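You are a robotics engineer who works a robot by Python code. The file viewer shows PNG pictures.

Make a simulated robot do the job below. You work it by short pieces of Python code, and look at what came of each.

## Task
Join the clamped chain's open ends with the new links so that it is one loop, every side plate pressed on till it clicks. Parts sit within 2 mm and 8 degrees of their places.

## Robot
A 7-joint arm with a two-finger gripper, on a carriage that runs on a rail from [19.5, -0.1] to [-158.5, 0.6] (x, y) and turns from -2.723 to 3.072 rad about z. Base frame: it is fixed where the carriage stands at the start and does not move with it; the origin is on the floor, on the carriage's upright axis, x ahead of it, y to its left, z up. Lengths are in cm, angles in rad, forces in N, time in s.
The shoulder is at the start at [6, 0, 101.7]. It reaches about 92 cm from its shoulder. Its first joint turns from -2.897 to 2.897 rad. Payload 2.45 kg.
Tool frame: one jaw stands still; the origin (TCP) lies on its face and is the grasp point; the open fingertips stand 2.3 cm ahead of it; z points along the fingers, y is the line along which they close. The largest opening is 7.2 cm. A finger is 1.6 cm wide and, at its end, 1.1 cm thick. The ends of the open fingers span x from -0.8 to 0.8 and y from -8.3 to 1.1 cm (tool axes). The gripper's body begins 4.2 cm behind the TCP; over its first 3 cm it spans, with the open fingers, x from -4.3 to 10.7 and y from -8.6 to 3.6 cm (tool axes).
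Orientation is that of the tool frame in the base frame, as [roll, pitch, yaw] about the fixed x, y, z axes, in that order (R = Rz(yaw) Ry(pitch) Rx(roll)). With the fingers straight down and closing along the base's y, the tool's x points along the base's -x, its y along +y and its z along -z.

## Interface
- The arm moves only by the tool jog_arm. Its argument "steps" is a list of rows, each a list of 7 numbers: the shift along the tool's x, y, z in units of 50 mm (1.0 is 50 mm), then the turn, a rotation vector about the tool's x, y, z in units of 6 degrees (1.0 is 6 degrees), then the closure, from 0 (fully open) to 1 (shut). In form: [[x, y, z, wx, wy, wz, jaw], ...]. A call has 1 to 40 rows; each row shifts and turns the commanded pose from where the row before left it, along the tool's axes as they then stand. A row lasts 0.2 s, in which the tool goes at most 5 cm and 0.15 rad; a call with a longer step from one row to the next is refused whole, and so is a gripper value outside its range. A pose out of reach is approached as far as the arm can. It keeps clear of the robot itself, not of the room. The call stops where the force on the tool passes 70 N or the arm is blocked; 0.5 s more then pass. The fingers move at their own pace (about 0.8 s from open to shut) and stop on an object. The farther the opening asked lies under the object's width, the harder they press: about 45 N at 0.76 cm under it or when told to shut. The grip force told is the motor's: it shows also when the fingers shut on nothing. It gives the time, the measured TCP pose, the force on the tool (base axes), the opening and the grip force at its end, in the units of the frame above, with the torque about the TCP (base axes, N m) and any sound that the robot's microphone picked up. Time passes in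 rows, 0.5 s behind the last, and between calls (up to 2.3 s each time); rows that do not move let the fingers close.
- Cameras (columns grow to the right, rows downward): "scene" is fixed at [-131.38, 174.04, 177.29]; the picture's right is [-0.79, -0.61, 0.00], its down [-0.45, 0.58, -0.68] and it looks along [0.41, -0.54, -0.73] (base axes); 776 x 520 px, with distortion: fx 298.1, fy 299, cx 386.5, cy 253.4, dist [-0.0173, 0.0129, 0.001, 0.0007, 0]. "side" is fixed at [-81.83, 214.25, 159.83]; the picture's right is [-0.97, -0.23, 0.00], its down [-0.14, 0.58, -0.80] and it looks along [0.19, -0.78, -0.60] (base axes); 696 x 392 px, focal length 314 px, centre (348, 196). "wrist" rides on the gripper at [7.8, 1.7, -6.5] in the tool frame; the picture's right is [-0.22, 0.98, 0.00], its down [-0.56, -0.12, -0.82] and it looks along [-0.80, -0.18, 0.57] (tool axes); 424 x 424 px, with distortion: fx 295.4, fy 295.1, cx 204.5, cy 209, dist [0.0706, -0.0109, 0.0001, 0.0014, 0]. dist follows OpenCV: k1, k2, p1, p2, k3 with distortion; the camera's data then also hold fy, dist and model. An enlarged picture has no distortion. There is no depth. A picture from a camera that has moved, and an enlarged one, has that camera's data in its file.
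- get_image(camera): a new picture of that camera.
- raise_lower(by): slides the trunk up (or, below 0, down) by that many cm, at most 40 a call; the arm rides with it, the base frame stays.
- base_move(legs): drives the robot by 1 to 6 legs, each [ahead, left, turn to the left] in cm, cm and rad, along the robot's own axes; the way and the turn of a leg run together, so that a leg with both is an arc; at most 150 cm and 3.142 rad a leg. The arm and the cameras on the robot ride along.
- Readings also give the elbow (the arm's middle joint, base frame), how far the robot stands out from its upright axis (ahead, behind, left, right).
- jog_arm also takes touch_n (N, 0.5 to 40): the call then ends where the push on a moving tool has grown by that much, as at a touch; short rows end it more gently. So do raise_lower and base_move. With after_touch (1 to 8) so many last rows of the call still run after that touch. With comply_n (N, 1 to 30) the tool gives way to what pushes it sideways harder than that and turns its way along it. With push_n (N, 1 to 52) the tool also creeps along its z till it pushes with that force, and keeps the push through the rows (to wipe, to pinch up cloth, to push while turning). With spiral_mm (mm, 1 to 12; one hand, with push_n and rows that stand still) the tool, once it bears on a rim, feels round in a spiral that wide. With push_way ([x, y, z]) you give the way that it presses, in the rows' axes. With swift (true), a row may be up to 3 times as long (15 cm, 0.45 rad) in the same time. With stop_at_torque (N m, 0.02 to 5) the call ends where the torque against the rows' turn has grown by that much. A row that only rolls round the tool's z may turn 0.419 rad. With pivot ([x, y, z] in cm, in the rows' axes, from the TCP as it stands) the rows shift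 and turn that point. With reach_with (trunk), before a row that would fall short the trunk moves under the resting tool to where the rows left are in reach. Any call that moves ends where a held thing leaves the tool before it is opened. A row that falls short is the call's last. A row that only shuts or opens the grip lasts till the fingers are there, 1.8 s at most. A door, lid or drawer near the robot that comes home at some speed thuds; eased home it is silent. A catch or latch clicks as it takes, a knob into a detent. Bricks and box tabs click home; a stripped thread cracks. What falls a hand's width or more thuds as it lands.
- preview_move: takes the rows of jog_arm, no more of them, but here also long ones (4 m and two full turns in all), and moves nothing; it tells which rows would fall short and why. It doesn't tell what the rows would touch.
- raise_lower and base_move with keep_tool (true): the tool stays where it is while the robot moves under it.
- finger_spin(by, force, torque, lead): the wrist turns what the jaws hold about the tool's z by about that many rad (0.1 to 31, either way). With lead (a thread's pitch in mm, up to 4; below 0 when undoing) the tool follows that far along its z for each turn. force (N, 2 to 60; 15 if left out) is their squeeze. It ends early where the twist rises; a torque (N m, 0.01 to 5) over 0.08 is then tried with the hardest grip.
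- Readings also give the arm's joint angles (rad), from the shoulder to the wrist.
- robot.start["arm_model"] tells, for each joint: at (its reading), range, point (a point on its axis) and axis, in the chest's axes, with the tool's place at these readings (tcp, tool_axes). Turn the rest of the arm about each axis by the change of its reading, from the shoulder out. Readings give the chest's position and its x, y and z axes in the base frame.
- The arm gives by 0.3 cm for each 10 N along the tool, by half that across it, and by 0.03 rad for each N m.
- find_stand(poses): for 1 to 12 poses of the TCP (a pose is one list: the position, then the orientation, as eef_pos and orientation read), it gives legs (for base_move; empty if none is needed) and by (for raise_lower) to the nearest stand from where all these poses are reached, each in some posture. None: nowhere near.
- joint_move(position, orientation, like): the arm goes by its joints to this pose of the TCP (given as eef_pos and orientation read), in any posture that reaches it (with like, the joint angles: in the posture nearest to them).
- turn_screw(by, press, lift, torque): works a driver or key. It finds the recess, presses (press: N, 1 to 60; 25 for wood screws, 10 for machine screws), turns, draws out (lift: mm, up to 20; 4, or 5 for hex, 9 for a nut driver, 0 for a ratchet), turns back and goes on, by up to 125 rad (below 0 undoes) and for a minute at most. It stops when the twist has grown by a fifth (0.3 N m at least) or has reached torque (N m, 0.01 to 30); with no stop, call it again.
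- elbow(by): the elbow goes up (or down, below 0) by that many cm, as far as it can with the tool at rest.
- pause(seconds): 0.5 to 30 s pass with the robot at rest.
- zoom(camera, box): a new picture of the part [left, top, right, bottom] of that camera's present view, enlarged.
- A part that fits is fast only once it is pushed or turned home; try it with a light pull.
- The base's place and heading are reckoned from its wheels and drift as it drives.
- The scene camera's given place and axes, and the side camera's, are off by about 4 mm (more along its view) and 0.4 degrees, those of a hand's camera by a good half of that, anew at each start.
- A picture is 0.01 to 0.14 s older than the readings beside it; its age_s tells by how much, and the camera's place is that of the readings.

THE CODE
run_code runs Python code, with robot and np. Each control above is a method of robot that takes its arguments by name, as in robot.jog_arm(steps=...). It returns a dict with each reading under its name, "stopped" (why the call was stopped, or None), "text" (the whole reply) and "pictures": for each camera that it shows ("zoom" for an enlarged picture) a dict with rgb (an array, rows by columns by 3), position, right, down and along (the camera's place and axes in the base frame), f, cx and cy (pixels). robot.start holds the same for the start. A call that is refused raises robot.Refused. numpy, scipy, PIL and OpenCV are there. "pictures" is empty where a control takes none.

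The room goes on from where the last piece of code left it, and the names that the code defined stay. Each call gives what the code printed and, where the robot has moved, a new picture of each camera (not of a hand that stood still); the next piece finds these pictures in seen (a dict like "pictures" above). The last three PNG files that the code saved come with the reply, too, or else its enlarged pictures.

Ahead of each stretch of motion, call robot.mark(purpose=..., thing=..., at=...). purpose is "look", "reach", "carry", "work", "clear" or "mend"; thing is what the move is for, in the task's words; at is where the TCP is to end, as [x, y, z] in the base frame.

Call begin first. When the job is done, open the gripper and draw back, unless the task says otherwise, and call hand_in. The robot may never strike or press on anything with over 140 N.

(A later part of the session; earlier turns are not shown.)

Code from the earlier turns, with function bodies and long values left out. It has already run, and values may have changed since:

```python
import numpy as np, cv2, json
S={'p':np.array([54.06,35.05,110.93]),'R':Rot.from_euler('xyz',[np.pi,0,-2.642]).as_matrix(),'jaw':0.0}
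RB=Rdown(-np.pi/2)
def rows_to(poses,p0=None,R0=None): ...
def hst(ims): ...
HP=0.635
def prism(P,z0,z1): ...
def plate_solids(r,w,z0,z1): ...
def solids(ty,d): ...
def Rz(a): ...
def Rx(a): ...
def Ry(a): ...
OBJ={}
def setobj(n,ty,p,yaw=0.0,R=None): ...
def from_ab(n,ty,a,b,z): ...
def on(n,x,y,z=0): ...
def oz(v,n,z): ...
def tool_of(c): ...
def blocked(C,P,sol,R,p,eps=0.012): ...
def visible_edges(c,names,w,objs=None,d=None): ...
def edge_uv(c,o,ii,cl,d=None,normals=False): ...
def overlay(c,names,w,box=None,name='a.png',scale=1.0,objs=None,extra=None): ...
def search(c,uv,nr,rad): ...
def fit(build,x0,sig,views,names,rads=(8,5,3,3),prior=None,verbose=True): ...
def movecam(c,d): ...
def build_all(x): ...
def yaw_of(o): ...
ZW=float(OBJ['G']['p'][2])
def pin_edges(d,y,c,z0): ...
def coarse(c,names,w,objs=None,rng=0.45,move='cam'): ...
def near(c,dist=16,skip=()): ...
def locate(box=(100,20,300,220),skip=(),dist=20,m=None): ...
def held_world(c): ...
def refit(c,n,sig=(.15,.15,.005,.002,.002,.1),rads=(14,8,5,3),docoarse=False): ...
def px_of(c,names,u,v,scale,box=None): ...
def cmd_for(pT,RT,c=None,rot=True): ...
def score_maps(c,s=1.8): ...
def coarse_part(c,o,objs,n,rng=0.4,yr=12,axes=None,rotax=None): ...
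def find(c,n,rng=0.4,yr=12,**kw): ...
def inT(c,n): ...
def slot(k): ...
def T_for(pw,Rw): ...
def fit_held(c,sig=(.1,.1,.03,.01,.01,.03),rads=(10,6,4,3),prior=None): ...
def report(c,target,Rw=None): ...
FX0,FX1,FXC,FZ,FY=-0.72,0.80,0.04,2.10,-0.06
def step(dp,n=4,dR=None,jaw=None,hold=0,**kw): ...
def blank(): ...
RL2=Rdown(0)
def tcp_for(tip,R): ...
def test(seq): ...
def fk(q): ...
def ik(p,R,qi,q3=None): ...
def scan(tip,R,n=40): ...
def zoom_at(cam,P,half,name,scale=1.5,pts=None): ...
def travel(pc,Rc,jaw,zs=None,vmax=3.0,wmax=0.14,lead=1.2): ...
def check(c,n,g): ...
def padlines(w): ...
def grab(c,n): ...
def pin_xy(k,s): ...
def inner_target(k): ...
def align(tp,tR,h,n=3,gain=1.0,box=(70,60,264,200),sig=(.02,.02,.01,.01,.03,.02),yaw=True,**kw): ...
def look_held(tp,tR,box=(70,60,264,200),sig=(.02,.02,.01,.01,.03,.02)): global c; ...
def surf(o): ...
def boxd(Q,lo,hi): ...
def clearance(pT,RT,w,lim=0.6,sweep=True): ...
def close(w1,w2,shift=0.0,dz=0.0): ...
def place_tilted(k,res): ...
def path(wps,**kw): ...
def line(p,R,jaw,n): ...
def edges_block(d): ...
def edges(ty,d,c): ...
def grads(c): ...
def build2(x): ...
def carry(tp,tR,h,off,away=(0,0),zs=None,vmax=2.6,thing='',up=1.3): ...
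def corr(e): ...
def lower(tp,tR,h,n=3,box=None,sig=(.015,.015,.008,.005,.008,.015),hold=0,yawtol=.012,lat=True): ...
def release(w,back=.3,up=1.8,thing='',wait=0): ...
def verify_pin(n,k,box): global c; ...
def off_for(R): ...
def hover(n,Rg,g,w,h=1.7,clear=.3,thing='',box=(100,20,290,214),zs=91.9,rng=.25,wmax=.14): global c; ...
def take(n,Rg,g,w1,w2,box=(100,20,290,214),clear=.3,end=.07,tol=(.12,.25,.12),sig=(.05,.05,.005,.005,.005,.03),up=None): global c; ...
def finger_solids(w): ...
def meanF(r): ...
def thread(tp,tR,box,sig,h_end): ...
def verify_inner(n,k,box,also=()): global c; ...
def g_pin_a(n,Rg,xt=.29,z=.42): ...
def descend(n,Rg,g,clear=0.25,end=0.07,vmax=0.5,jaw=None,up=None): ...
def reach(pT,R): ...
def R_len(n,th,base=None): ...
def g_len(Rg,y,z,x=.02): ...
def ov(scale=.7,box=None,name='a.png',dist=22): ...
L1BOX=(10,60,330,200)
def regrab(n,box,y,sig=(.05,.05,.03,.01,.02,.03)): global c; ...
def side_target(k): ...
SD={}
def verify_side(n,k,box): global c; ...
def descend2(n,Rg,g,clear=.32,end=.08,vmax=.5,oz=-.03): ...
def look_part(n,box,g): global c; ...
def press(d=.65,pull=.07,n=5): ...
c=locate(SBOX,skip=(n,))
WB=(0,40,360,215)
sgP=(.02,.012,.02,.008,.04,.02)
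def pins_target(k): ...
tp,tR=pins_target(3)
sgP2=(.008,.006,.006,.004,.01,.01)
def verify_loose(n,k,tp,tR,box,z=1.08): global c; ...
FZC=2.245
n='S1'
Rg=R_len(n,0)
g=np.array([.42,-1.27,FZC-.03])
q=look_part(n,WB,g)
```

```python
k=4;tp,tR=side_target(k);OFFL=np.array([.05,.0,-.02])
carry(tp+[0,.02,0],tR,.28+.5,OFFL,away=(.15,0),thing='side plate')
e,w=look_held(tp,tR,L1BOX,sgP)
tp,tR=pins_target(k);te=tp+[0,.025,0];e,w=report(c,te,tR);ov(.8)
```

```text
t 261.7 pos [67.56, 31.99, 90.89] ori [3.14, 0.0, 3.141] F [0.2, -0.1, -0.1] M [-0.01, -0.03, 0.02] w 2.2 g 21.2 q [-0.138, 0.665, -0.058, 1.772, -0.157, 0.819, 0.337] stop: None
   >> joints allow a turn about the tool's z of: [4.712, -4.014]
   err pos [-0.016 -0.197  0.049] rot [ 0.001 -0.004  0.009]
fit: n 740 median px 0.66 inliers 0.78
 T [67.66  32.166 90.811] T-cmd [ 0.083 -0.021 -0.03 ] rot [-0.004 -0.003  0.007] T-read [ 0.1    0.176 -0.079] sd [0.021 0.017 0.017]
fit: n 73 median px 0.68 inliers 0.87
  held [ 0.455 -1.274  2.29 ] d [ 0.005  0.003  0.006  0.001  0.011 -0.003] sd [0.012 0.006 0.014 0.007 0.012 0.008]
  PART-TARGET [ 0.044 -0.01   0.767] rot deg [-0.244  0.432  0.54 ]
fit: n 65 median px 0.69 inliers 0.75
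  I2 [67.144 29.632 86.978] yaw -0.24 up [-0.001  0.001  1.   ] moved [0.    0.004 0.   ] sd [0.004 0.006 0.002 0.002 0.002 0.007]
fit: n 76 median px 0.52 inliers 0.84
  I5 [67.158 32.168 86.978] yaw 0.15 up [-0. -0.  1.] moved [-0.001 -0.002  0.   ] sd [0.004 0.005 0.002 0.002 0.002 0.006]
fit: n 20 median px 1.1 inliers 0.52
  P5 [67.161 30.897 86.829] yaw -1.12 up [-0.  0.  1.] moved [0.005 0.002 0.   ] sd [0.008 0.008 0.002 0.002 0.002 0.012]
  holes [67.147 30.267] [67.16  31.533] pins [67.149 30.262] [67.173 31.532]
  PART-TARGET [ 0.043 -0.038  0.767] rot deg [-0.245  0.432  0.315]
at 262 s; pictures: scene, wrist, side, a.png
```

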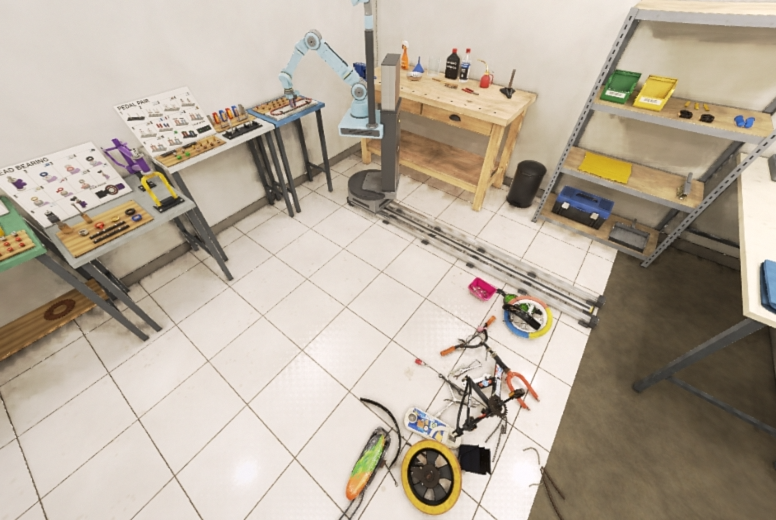

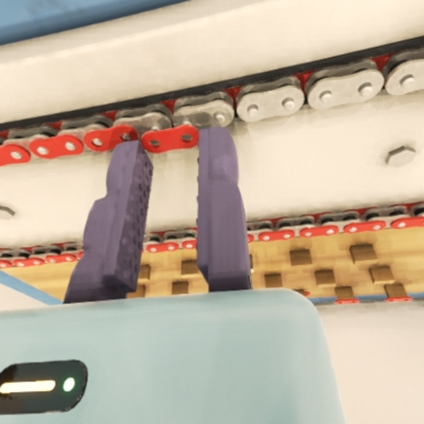

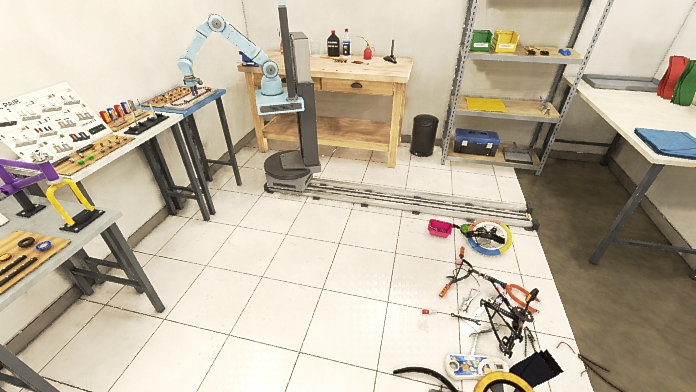

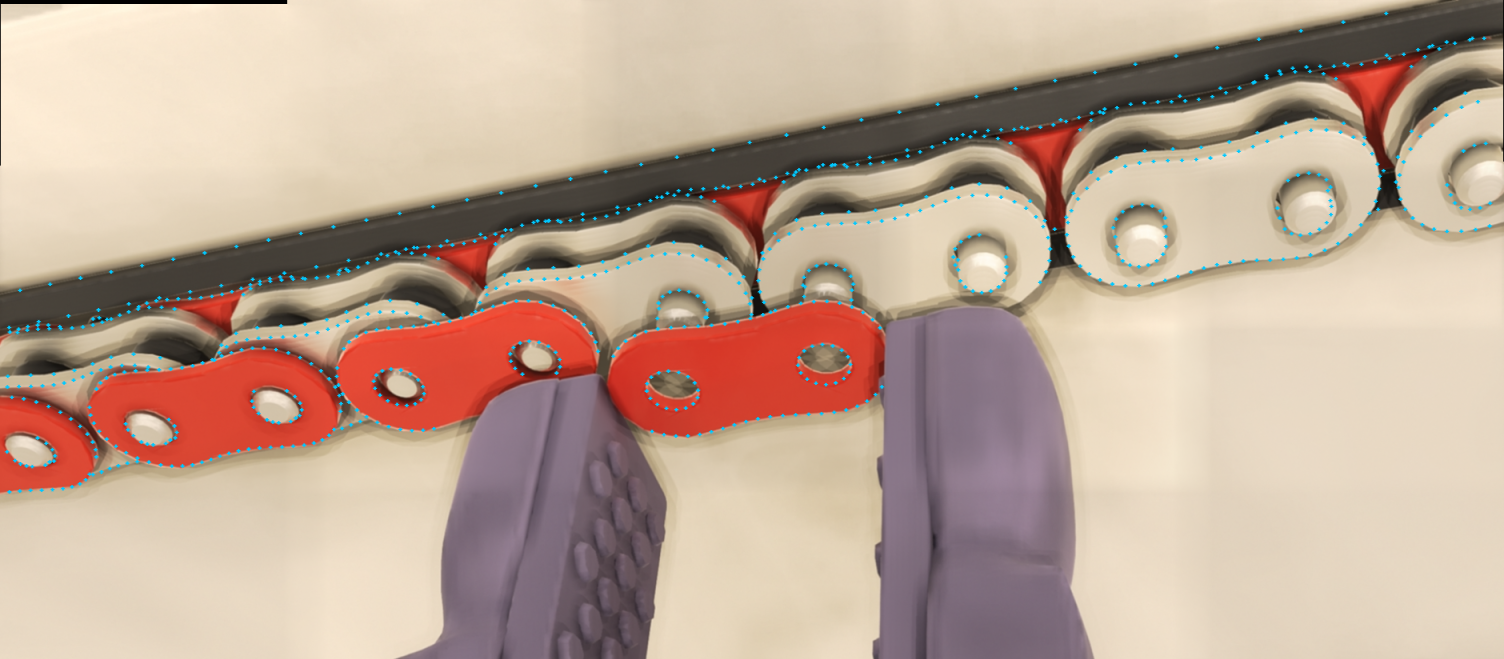

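```python
r=step([0,.017,-.385],n=3,hold=1)
e,w=look_held(te,tR,L1BOX,sgP2);ov(1.2,(600,600,1500,1150))
```

```text
t 262.5 pos [67.53, 32.09, 90.48] ori [3.14, 0.0, 3.141] F [1.0, 0.8, 0.4] M [-0.01, -0.01, 0.03] w 2.2 g 21.7 q [-0.136, 0.67, -0.056, 1.778, -0.154, 0.808, 0.34] stop: None
   >> joints allow a turn about the tool's z of: [4.712, -4.014]
   err pos [-0.046 -0.114  0.024] rot [ 0.001 -0.004  0.009]
fit: n 676 median px 0.7 inliers 0.76
 T [67.584 32.121 90.453] T-cmd [ 0.007 -0.083 -0.003] rot [-0.003 -0.003  0.007] T-read [ 0.054  0.031 -0.027] sd [0.021 0.019 0.017]
fit: n 75 median px 0.6 inliers 0.91
  held [ 0.456 -1.274  2.29 ] d [ 0.     0.     0.    -0.     0.001  0.001] sd [0.005 0.004 0.005 0.004 0.008 0.006]
  PART-TARGET [-0.034 -0.081  0.408] rot deg [-0.194  0.511  0.265]
at 263 s; pictures: scene, wrist, side, a.png
```

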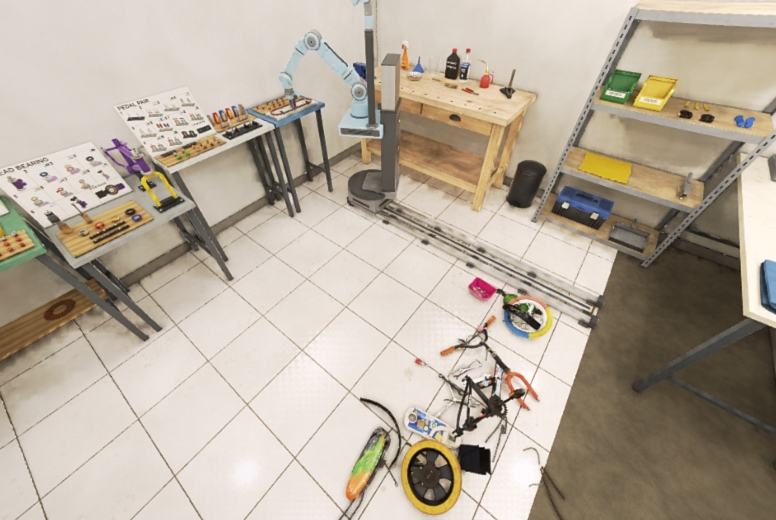

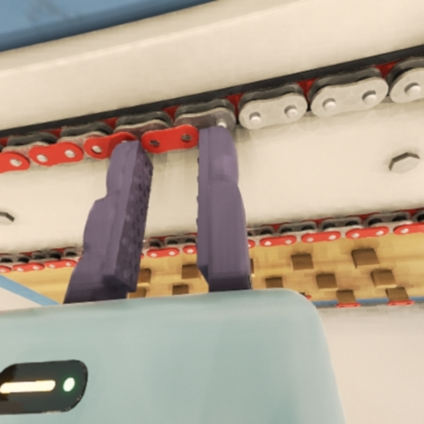

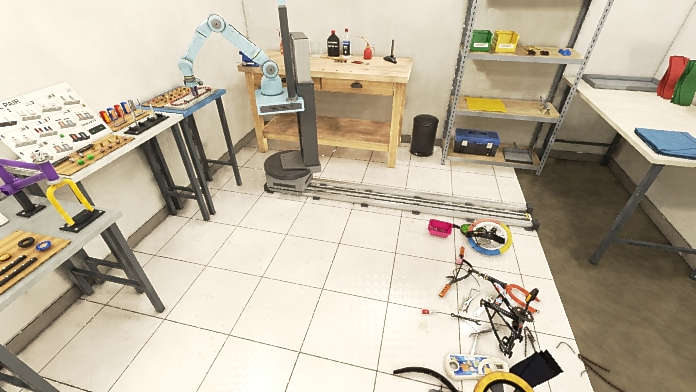

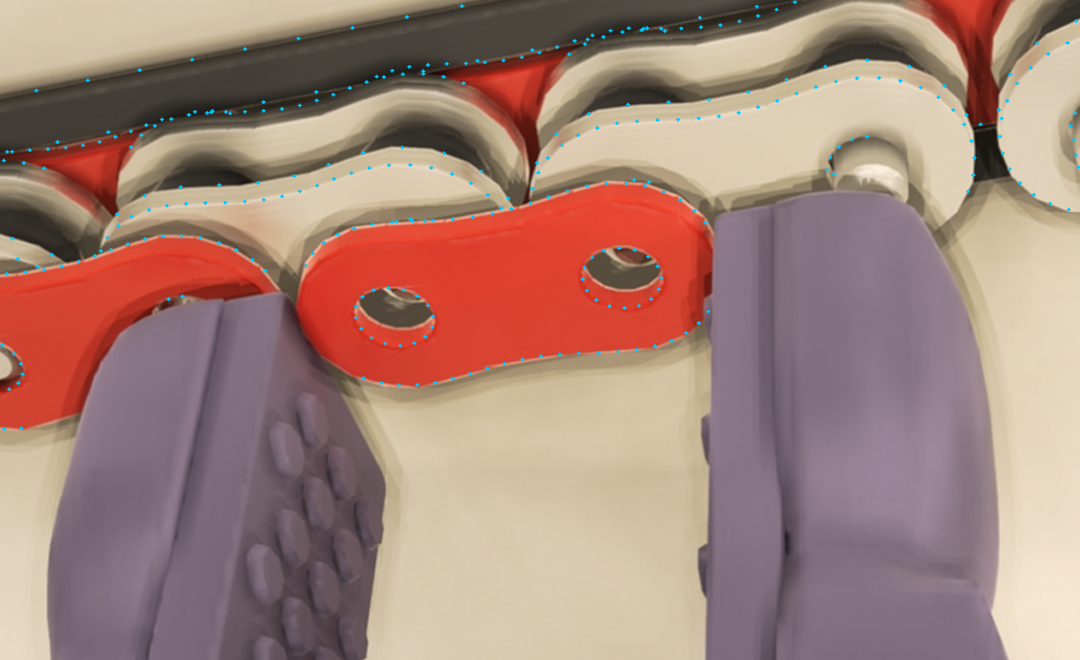

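```python
r=step([.012,.04,-.04],n=2,hold=1)
e,w=look_held(te,tR,L1BOX,sgP2);ov(1.2,(600,600,1500,1150))
```

```text
t 263.3 pos [67.45, 32.22, 90.34] ori [3.14, 0.0, 3.141] F [-0.5, -0.3, -0.7] M [0.02, -0.01, -0.02] w 2.2 g 21.6 q [-0.14, 0.674, -0.056, 1.775, -0.154, 0.808, 0.342] stop: None
   >> joints allow a turn about the tool's z of: [4.538, -4.014]
   err pos [-0.138 -0.024 -0.076] rot [ 0.001 -0.004  0.009]
fit: n 604 median px 0.81 inliers 0.65
 T [67.619 32.257 90.355] T-cmd [ 0.031  0.013 -0.061] rot [-0.003 -0.003  0.007] T-read [0.169 0.037 0.015] sd [0.022 0.023 0.019]
fit: n 73 median px 0.62 inliers 0.91
  held [ 0.456 -1.274  2.291] d [ 0.     0.     0.    -0.     0.001  0.   ] sd [0.005 0.004 0.005 0.004 0.008 0.006]
  PART-TARGET [0.    0.057 0.309] rot deg [-0.155  0.578  0.288]
at 263 s; pictures: scene, wrist, side, a.png
```

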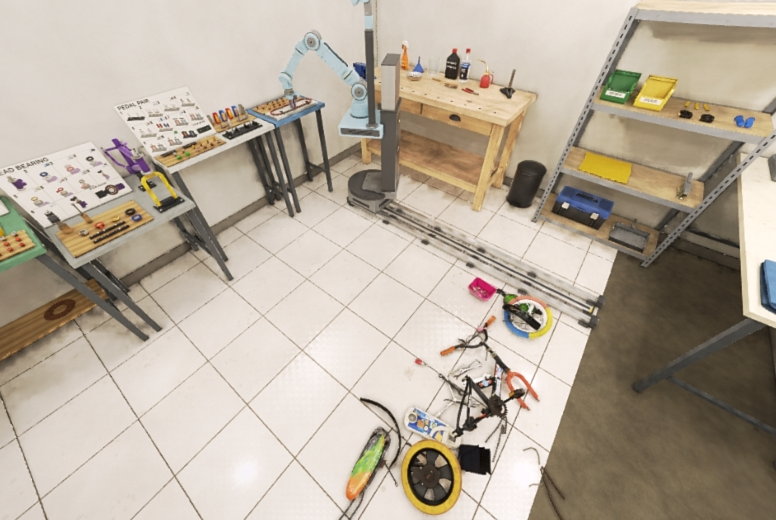

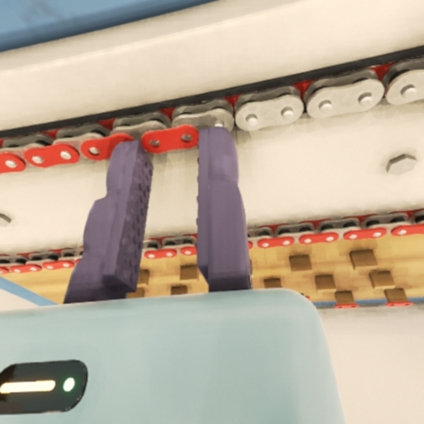

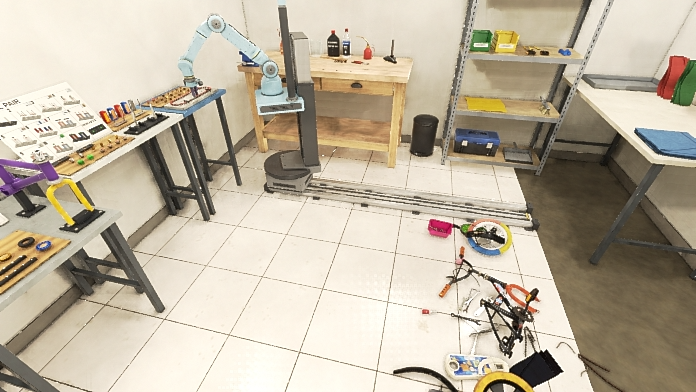

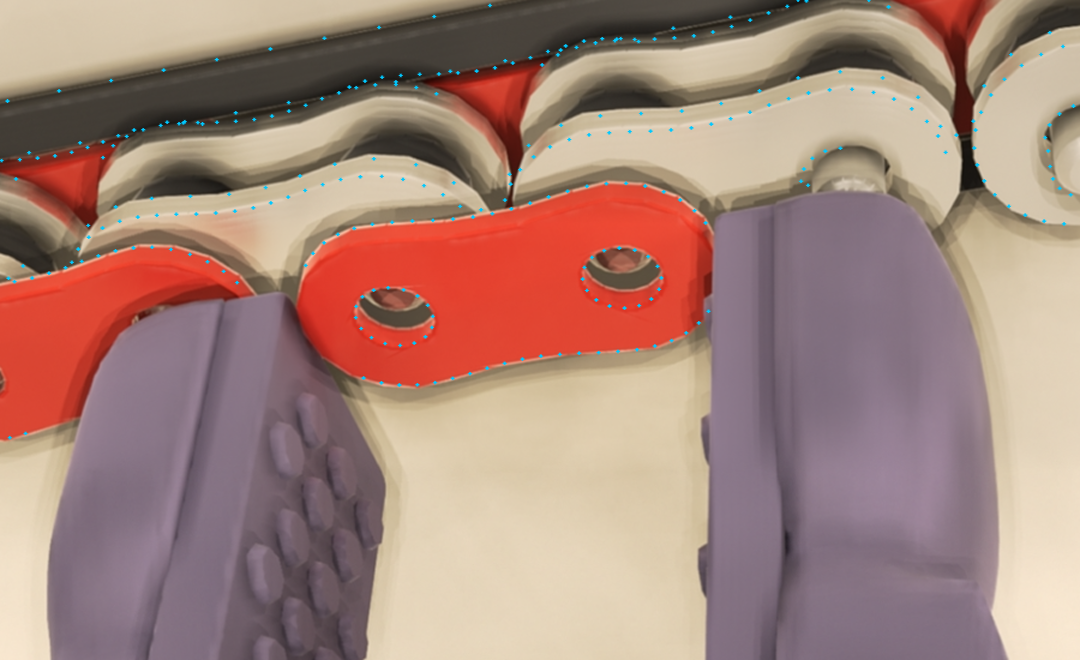

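```python
c=locate(L1BOX,skip=('I2','I5','P5','P4','I6','P3','I4','S4','P6'));fit_held(c,sig=sgP2)
for m_ in('I2','I5','I6','I4','S4'): refit(c,m_,sig=(.03,.05,.01,.01,.01,.03),rads=(10,6,4,3))
ha=OBJ['I2']['p']+OBJ['I2']['R']@[0,HP,0];hb=OBJ['I5']['p']+OBJ['I5']['R']@[0,-HP,0];print(ha,hb,(ha+hb)/2,held_world(c)['p'])
report(c,te,tR);ov(1.0,(300,500,1700,1150))
```

```text
fit: n 264 median px 0.74 inliers 0.71
 T [67.618 32.267 90.358] T-cmd [ 0.029  0.023 -0.059] rot [-0.003 -0.002  0.007] T-read [0.168 0.047 0.018] sd [0.027 0.032 0.024]
fit: n 73 median px 0.62 inliers 0.91
  held [ 0.456 -1.274  2.291] d [ 0.     0.     0.    -0.     0.001 -0.   ] sd [0.005 0.004 0.005 0.004 0.008 0.006]
fit: n 55 median px 0.8 inliers 0.87
  I2 [67.14  29.677 86.977] yaw 0.2 up [-0.003  0.002  1.   ] moved [-0.004  0.045 -0.001] sd [0.009 0.013 0.01  0.009 0.007 0.009]
fit: n 60 median px 0.56 inliers 0.85
  I5 [67.141 32.239 86.977] yaw -0.94 up [-0.001  0.001  1.   ] moved [-0.017  0.071 -0.001] sd [0.009 0.01  0.01  0.009 0.007 0.009]
fit: n 102 median px 0.54 inliers 0.86
  I6 [67.16  34.741 86.979] yaw 0.11 up [0.    0.001 1.   ] moved [0.    0.007 0.002] sd [0.009 0.007 0.009 0.008 0.006 0.008]
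fit: n 49 median px 0.99 inliers 0.69
  I4 [67.185 27.086 86.978] yaw 1.1 up [0.002 0.003 1.   ] moved [-0.003  0.005  0.   ] sd [0.01  0.017 0.01  0.008 0.008 0.01 ]
fit: n 51 median px 0.59 inliers 0.88
  S4 [67.153 28.393 87.908] yaw 0.84 up [0.004 0.017 1.   ] moved [-0.     0.06  -0.002] sd [0.009 0.009 0.01  0.008 0.009 0.01 ]
[67.138 30.312 86.975] [67.131 31.604 86.977] [67.134 30.958 86.976] [67.155 30.989 88.071]
  PART-TARGET [-0.002  0.065  0.313] rot deg [-0.186  0.623  0.264]
at 263 s; pictures: a.png
```

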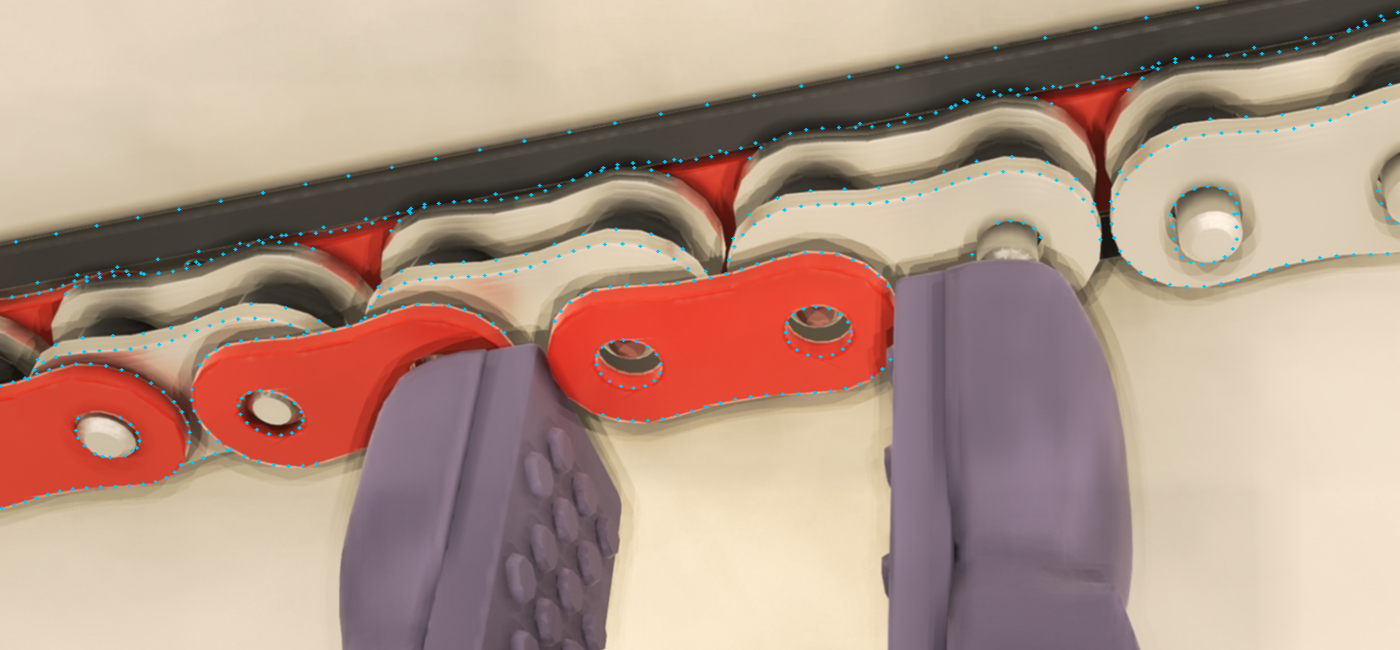

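```python
tp=np.r_[((ha+hb)/2)[:2],ZW+.93];OBJ['P5']['p'][:2]=tp[:2];OBJ['P3']['p'][1]+=.035;OBJ['P4']['p'][1]+=.03
release(3.05,.15,1.5,'side plate',wait=1)
verify_loose('S1',4,tp,tR,L1BOX)
for m_ in('I2','I5','I6','I4','I7','S4','P5','P4','P3','P6'): refit(c,m_,sig=(.02,.03,.003,.003,.003,.02),rads=(8,5,3))
ov(1.0,(300,400,1800,1050))
```

```text
t 265.3 pos [67.49, 32.33, 91.85] ori [3.14, 0.0, 3.141] F [-0.4, 0.3, 0.4] M [-0.05, -0.03, 0.0] w 2.99 g 0.1 q [-0.143, 0.649, -0.059, 1.763, -0.166, 0.848, 0.333] stop: None
   >> joints allow a turn about the tool's z of: [4.712, -4.014]
   err pos [-0.1   -0.064 -0.066] rot [ 0.001 -0.004  0.009]
fit: n 726 median px 0.71 inliers 0.76
 T [67.623 32.397 91.884] T-cmd [ 0.034  0.003 -0.032] rot [-0.002 -0.002  0.007] T-read [0.133 0.067 0.034] sd [0.024 0.02  0.019]
fit: n 87 median px 0.54 inliers 0.93
  S1 [67.126 30.948 87.916] yaw -0.99 up [0.007 0.014 1.   ] moved [-0.008 -0.01   0.008] sd [0.024 0.011 0.033 0.018 0.016 0.014]
  plate bottom over the floor 1.088 off its pins [-0.008 -0.01 ]
fit: n 50 median px 0.64 inliers 0.8
  I2 [67.133 29.668 86.977] yaw 0.23 up [-0.003  0.002  1.   ] moved [-0.007 -0.009 -0.   ] sd [0.005 0.011 0.003 0.003 0.003 0.008]
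fit: n 81 median px 0.56 inliers 0.85
  I5 [67.143 32.238 86.977] yaw -1.08 up [-0.001  0.001  1.   ] moved [ 0.002 -0.001  0.   ] sd [0.004 0.006 0.003 0.003 0.003 0.006]
fit: n 99 median px 0.61 inliers 0.91
  I6 [67.16  34.741 86.979] yaw 0.07 up [-0.     0.001  1.   ] moved [-0.     0.001  0.   ] sd [0.004 0.005 0.003 0.003 0.003 0.005]
fit: n 53 median px 1.08 inliers 0.68
  I4 [67.186 27.086 86.978] yaw 0.64 up [0.002 0.002 1.   ] moved [ 0.    -0.001  0.   ] sd [0.005 0.014 0.003 0.003 0.003 0.008]
fit: n 40 median px 0.48 inliers 0.9
  I7 [67.2   37.293 86.977] yaw -0.99 up [-0.  0.  1.] moved [ 0.    -0.002 -0.   ] sd [0.009 0.006 0.003 0.003 0.003 0.015]
fit: n 88 median px 0.7 inliers 0.92
  S4 [67.157 28.403 87.908] yaw 1.0 up [0.004 0.016 1.   ] moved [ 0.004  0.009 -0.   ] sd [0.004 0.005 0.003 0.003 0.003 0.006]
fit: n 8 median px 1.51 inliers 0.4
  P5 [67.147 30.958 86.829] yaw -1.18 up [-0.  0.  1.] moved [0.013 0.    0.   ] sd [0.01  0.029 0.003 0.003 0.003 0.019]
fit: n 36 median px 0.39 inliers 0.82
  P4 [67.167 33.49  86.828] yaw -0.95 up [-0.001 -0.     1.   ] moved [-0.002 -0.002 -0.   ] sd [0.006 0.006 0.003 0.003 0.003 0.01 ]
fit: n 9 median px 0.65 inliers 1.0
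  P3 [67.171 28.379 86.828] yaw 1.14 up [-0.001 -0.     1.   ] moved [-0.002 -0.003 -0.   ] sd [0.008 0.028 0.003 0.003 0.003 0.016]
fit: n 25 median px 0.33 inliers 0.88
  P6 [67.174 36.018 86.828] yaw -1.15 up [-0.001  0.     1.   ] moved [-0.008  0.026 -0.   ] sd [0.007 0.006 0.003 0.003 0.003 0.01 ]
at 265 s; pictures: scene, wrist, side, a.png
```

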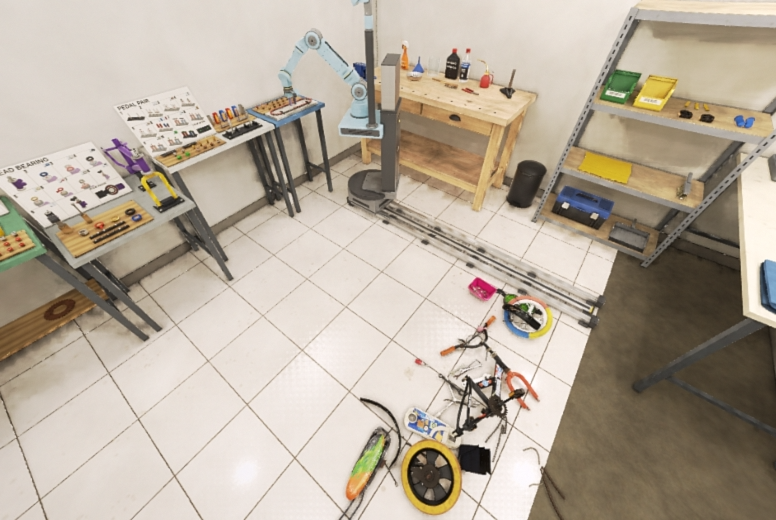

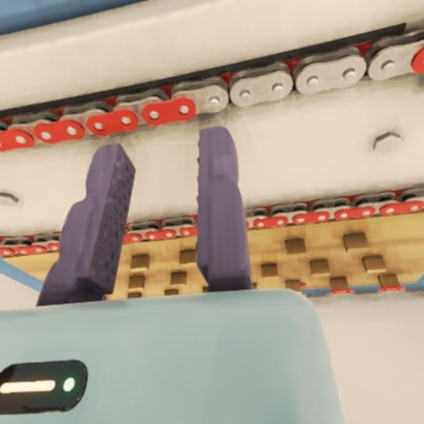

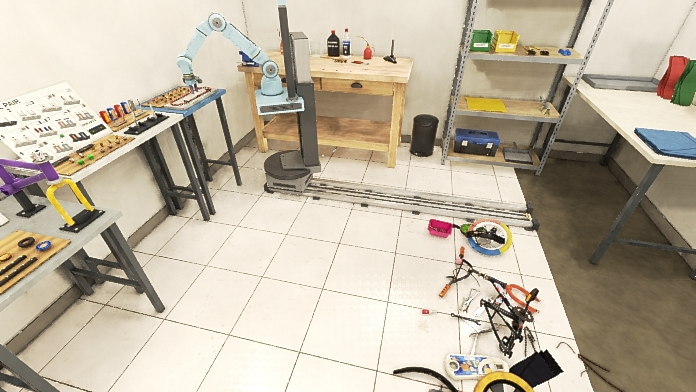

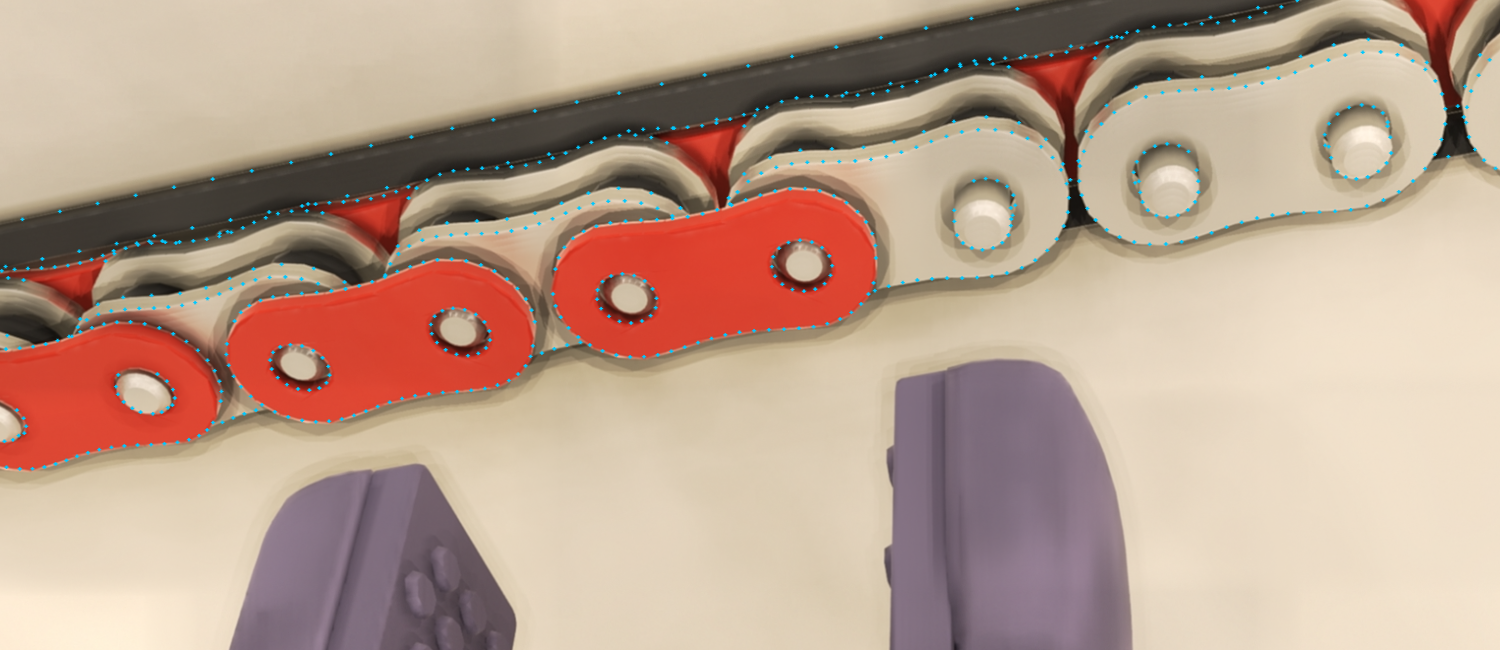

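```python
def pv(seq):
    r=robot.preview_move(steps=rows_to([(p,R,.5) for p,R in seq]));return r['text'].replace('\n',' | ')
pB=np.array([66.8,31.,91.5])
for n,ths in(('S6',(13,15,17)),('S7',(17,19,21)),('S8',(26,28,30))):
    for th in ths:
        for dy in(0,-6,6):
            Rg=Rz(np.radians(dy))@R_len(n,th,RL2);g=g_len(Rg,-1.27,0.04,-.55);g[2]+=.045;pT=OBJ[n]['p']-Rg@g
            t=pv([(pB,RB),(pT+[0,0,2]-off_for(Rg),Rg),(pT-off_for(Rg),Rg)])
            print(n,th,dy,reach(pT,Rg),t[:150])
n='S6'
for th in(15,17,19):
    Rg=R_len(n,th);g=g_len(Rg,-1.27,.04,.58);g[2]+=.045;pT=OBJ[n]['p']-Rg@g;print('L1',th,reach(pT,Rg),clearance(pT,Rg,3.0))
```

```text
S6 13 0 73.64 would fall short: row 2, 3 (row 2: joint 7 at its end (1 is at the shoulder); short by 1.6 cm and 0.105 rad; another posture of the arm reaches the la
S6 13 -6 73.64 would fall short: row 2, 3 (row 2: joint 7 at its end (1 is at the shoulder); short by 0.8 cm and 0.035 rad; another posture of the arm reaches the la
S6 13 6 73.69 would fall short: row 2, 3 (row 2: joint 7 at its end (1 is at the shoulder); short by 2.2 cm and 0.14 rad; another posture of the arm reaches the las
S6 15 0 72.95 would fall short: row 2, 3 (row 2: joint 7 at its end (1 is at the shoulder); short by 0.8 cm and 0.052 rad; another posture of the arm reaches the la
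S6 15 -6 72.98 every row is in reach
S6 15 6 72.99 would fall short: row 2, 3 (row 2: joint 7 at its end (1 is at the shoulder); short by 1.7 cm and 0.122 rad; another posture of the arm reaches the la
S6 17 0 72.27 would fall short: row 2 (row 2: joint 7 at its end (1 is at the shoulder); short by 0.4 cm and 0.017 rad; another posture of the arm reaches the last 
S6 17 -6 72.32 every row is in reach
S6 17 6 72.29 would fall short: row 2, 3 (row 2: joint 7 at its end (1 is at the shoulder); short by 1.2 cm and 0.087 rad; another posture of the arm reaches the la
S7 17 0 73.52 every row is in reach
S7 17 -6 73.75 would fall short: row 2 (row 2: the arm is stretched; short by 0.4 cm and 0.017 rad; another posture of the arm reaches the last pose; with reach_with
S7 17 6 73.35 every row is in reach
S7 19 0 72.92 every row is in reach
S7 19 -6 73.2 every row is in reach
S7 19 6 72.72 every row is in reach
S7 21 0 72.34 every row is in reach
S7 21 -6 72.65 every row is in reach
S7 21 6 72.09 every row is in reach
S8 26 0 73.51 every row is in reach
S8 26 -6 73.97 would fall short: row 2, 3 (row 2: the arm is stretched; short by 0.7 cm and 0.035 rad; no clear posture reaches the last pose from here; it does with
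S8 26 6 73.13 every row is in reach
S8 28 0 72.97 every row is in reach
S8 28 -6 73.49 every row is in reach
S8 28 6 72.55 every row is in reach
S8 30 0 72.44 every row is in reach
S8 30 -6 73.01 every row is in reach
S8 30 6 71.98 every row is in reach
L1 15 73.56 [('S6', 'fix', 0.06)]
L1 17 72.88 [('S6', 'fix', 0.06)]
L1 19 72.21 [('S6', 'fix', 0.06)]
at 265 s; pictures: scene, wrist, side
```

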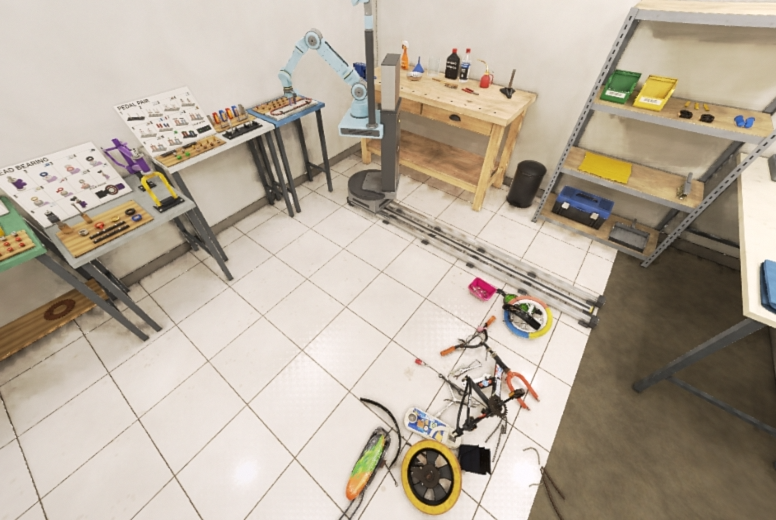

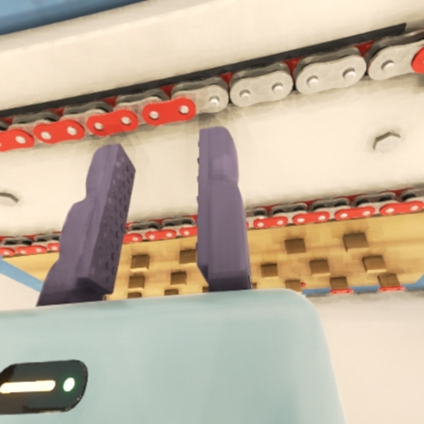

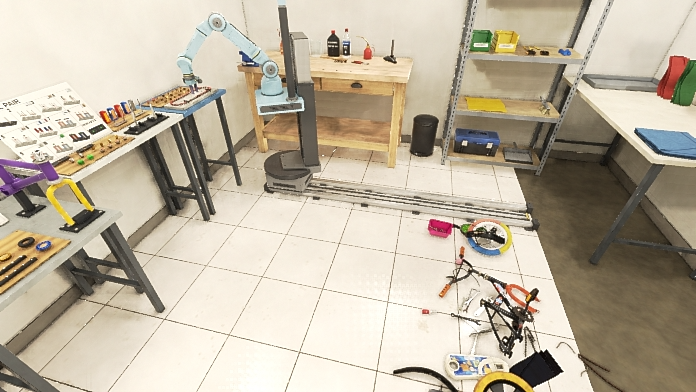

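```python
n='S6';Rg=R_len(n,17.3);uo=Rz(yaw_of(OBJ[n]))@[1,0,0]
g=np.array([.8,-1.27,FZC])+Rg.T@(.19*uo+[0,0,.03]);print(g,reach(OBJ[n]['p']-Rg@g,Rg))
hover(n,Rg,g,3.1,h=1.9,clear=.33,thing='side plate',box=(0,40,424,200))
ov(.65);check(c,n,g)
```

```text
[ 0.61  -1.27   2.273] 72.8
clearance [('S6', 'fix', 0.39), ('S6', 'mov', 0.41)]
t 268.2 pos [93.86, 38.4, 90.26] ori [3.141, 0.306, -2.896] F [0.0, 0.0, 0.5] M [0.0, -0.03, -0.01] w 3.1 g 0.1 q [-0.007, 1.29, -0.073, 0.45, -0.37, 1.306, -0.113] stop: None
   >> joints allow a turn about the tool's z of: [3.316, -2.967]
   err pos [-0.083 -0.073  0.149] rot [ 0.002 -0.004  0.008]
fit: n 215 median px 0.74 inliers 0.65
 T [94.011 38.457 90.189] T-cmd [ 0.069 -0.016  0.079] rot [-0.004 -0.001  0.004] T-read [ 0.151  0.057 -0.071] sd [0.02  0.019 0.023]
fit: n 35 median px 0.39 inliers 0.86
  S6 [94.543 36.972 85.819] yaw 11.0 up [0. 0. 1.] moved [-0.012  0.004  0.   ] sd [0.041 0.01  0.005 0.002 0.002 0.066]
  total move [-0.022 -0.006  0.   ]
  in tool [ 1.149 -1.552  4.226] minus grip [ 0.539 -0.282  1.953]
at 268 s; pictures: scene, wrist, side, a.png
```

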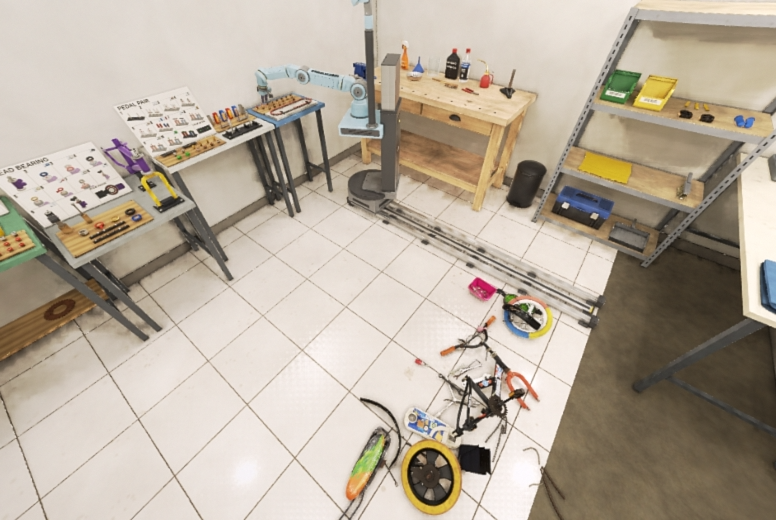

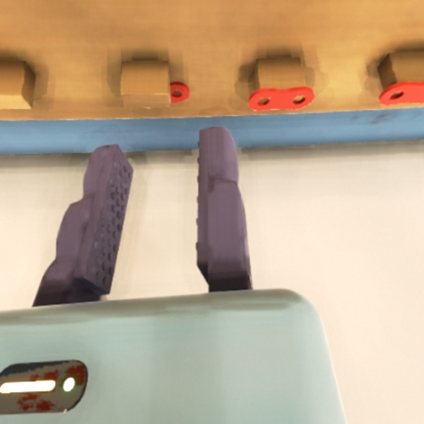

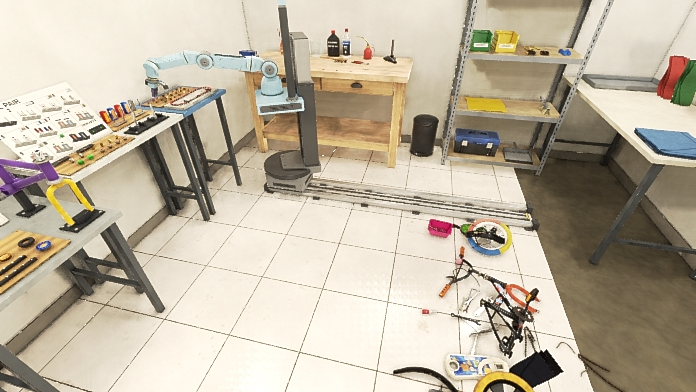

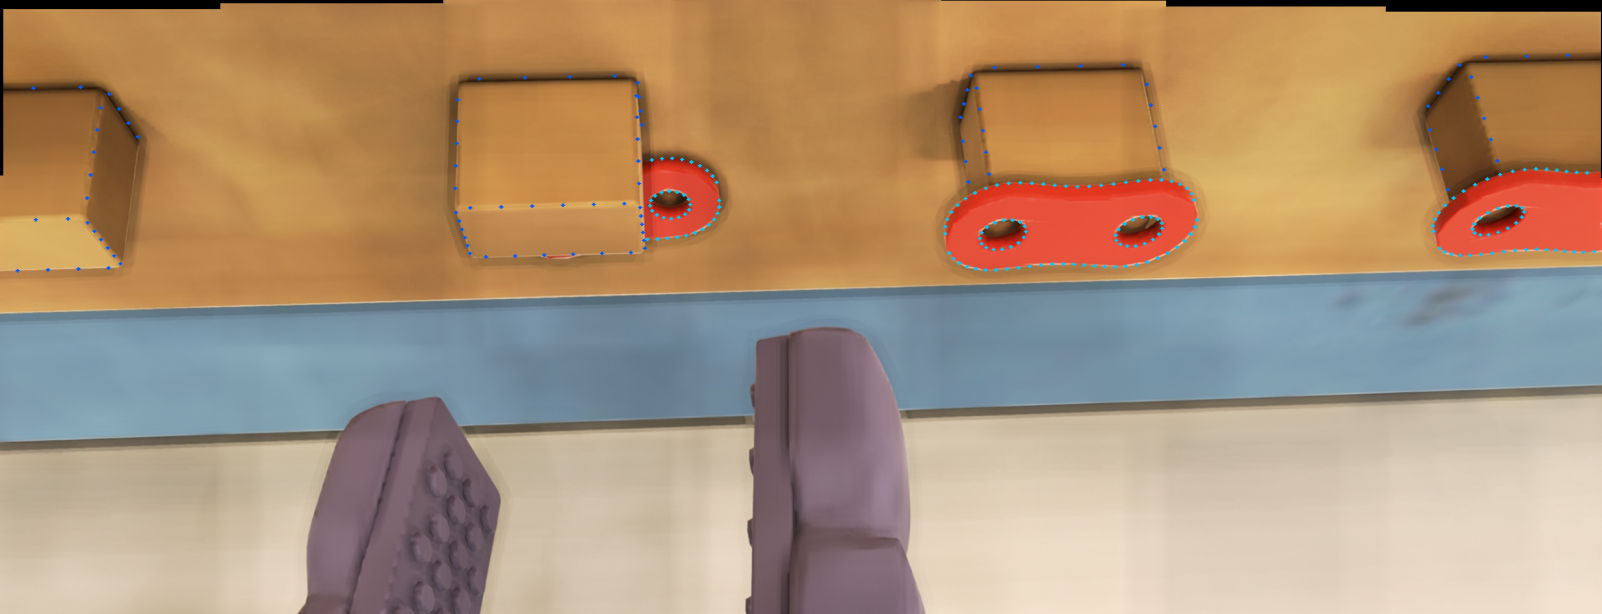

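```python
setobj('S6','side',[94.568,36.978,85.819],np.radians(13.65));XB=(0,40,424,200)
def corner(c,n,xc=.8):
    pT,RT=tool_of(c);o=OBJ[n];out=[]
    for y in(FY,FY-2.3):
        P=pT+RT@[xc,y,FZC];q=o['R'].T@(P-o['p']);out.append((round(-q[0],3),round(q[2],3)))
    print('  low corners: plate axis beyond them by, height over its bottom',out);return out
descend2(n,Rg,g,clear=.33,end=.05,oz=.02)
c=locate(XB,skip=(n,));refit(c,n,sig=(.01,.02,.003,.002,.002,.005),rads=(5,4,3));check(c,n,g);corner(c,n)
ov(1.2,(600,500,1500,1150))
```

```text
t 270.0 pos [93.91, 38.32, 88.22] ori [-3.141, 0.306, -2.898] F [-1.0, -0.9, 0.7] M [0.0, -0.01, 0.0] w 3.1 g 0.1 q [-0.003, 1.306, -0.068, 0.476, -0.358, 1.253, -0.093] stop: None
   >> joints allow a turn about the tool's z of: [3.316, -2.967]
   err pos [-0.179  0.033  0.084] rot [ 0.    -0.004  0.005]
fit: n 200 median px 0.77 inliers 0.66
 T [94.11  38.331 88.237] T-cmd [0.021 0.044 0.101] rot [-0.002 -0.001  0.006] T-read [0.2   0.011 0.017] sd [0.016 0.015 0.023]
fit: n 34 median px 0.45 inliers 0.8
  S6 [94.567 36.984 85.819] yaw 13.65 up [-0.  0.  1.] moved [-0.001  0.006 -0.   ] sd [0.007 0.007 0.003 0.002 0.002 0.005]
  in tool [ 0.609 -1.413  2.346] minus grip [-0.001 -0.143  0.073]
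  low corners: plate axis beyond them by, height over its bottom [(np.float64(0.22), np.float64(0.037)), (np.float64(0.207), np.float64(0.041))]
at 270 s; pictures: scene, wrist, side, a.png
```

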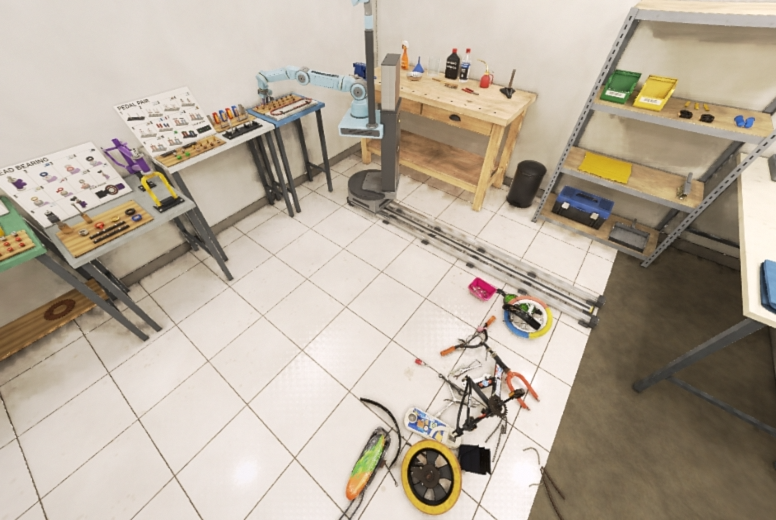

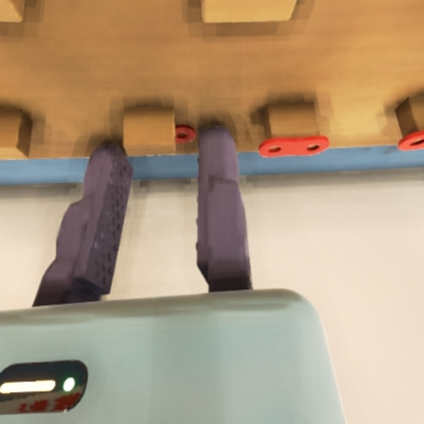

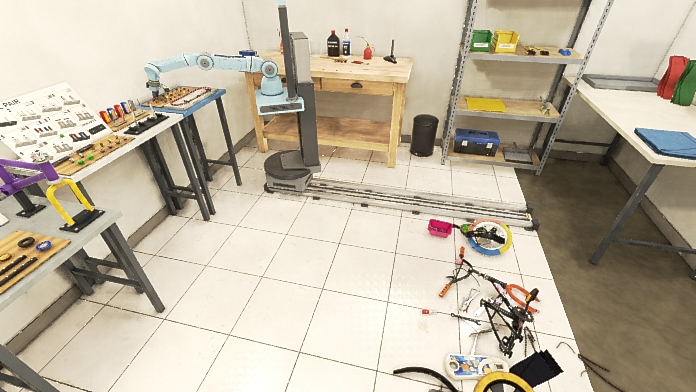

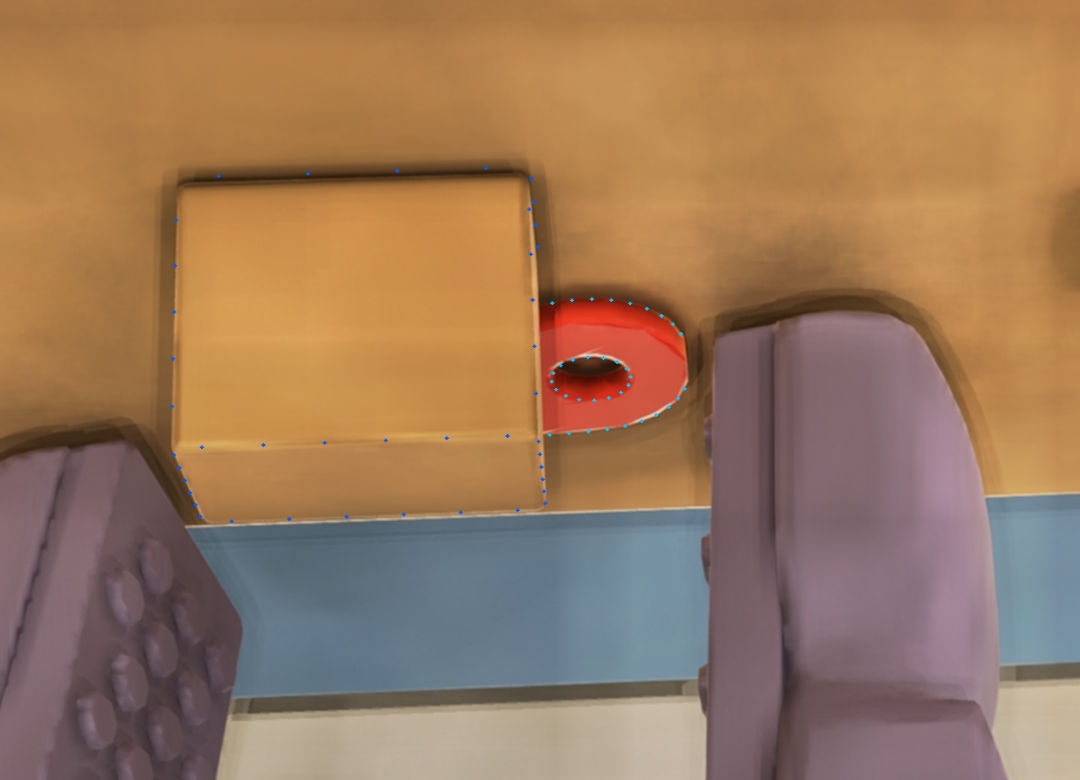

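```python
r=step(S['R']@[0,-.05,0]+np.array([0,0,-.05]),n=1,hold=2);F=meanF(r)
c=locate(XB,skip=(n,));refit(c,n,sig=(.01,.02,.003,.002,.002,.005),rads=(5,4,3));check(c,n,g);cc=corner(c,n)
if (F[2]>.6 or cc[0][1]<.015) and .08<cc[0][0]<.26:
    close(2.65,1.85)
    regrab(n,XB,-1.275,sig=(.04,.05,.01,.005,.01,.02));corner(c,n)
ov(1.2,(600,500,1500,1150))
```

```text
t 270.7 pos [93.98, 38.22, 88.23] ori [-3.141, 0.303, -2.898] F [0.1, 0.4, -0.8] M [0.0, 0.01, 0.02] w 3.1 g 0.0 q [-0.002, 1.307, -0.068, 0.471, -0.358, 1.257, -0.096] stop: None
   >> mean force: [-0.54, 0.24, 0.51]
   >> joints allow a turn about the tool's z of: [3.316, -2.967]
   err pos [-0.121 -0.019  0.144] rot [-0.    -0.001  0.005]
fit: n 197 median px 0.87 inliers 0.67
 T [94.159 38.263 88.191] T-cmd [0.059 0.024 0.106] rot [-0.003  0.     0.003] T-read [ 0.179  0.043 -0.039] sd [0.016 0.017 0.023]
fit: n 34 median px 0.57 inliers 0.83
  S6 [94.565 36.982 85.819] yaw 13.67 up [-0.  0.  1.] moved [-0.002 -0.002 -0.   ] sd [0.007 0.007 0.003 0.002 0.002 0.005]
  in tool [ 0.621 -1.335  2.295] minus grip [ 0.012 -0.065  0.022]
  low corners: plate axis beyond them by, height over its bottom [(np.float64(0.189), np.float64(-0.008)), (np.float64(0.183), np.float64(-0.003))]
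t 271.8 pos [93.98, 38.22, 88.23] ori [-3.141, 0.303, -2.898] F [0.3, 0.6, -0.2] M [-0.01, -0.02, 0.0] w 2.19 g 17.6 q [-0.002, 1.307, -0.068, 0.471, -0.358, 1.257, -0.096] stop: None
   >> mean force: [-0.14, -0.07, 0.02]
   >> joints allow a turn about the tool's z of: [3.316, -2.967]
   err pos [-0.121 -0.019  0.144] rot [-0.    -0.001  0.005]
fit: n 197 median px 0.9 inliers 0.63
 T [94.154 38.264 88.194] T-cmd [0.054 0.026 0.108] rot [-0.002  0.     0.004] T-read [ 0.174  0.044 -0.036] sd [0.016 0.017 0.023]
fit: n 32 median px 0.48 inliers 0.8
  S6 [94.581 37.069 85.818] yaw 14.69 up [-0.003  0.     1.   ] moved [-0.008  0.006 -0.   ] sd [0.019 0.008 0.009 0.005 0.008 0.019]
  total move [ 0.032  0.026 -0.   ]
  in tool [ 0.583 -1.258  2.309] minus grip [-0.027  0.012  0.036]
  low corners: plate axis beyond them by, height over its bottom [(np.float64(0.209), np.float64(-0.004)), (np.float64(0.243), np.float64(-0.001))]
at 272 s; pictures: scene, wrist, side, a.png
```

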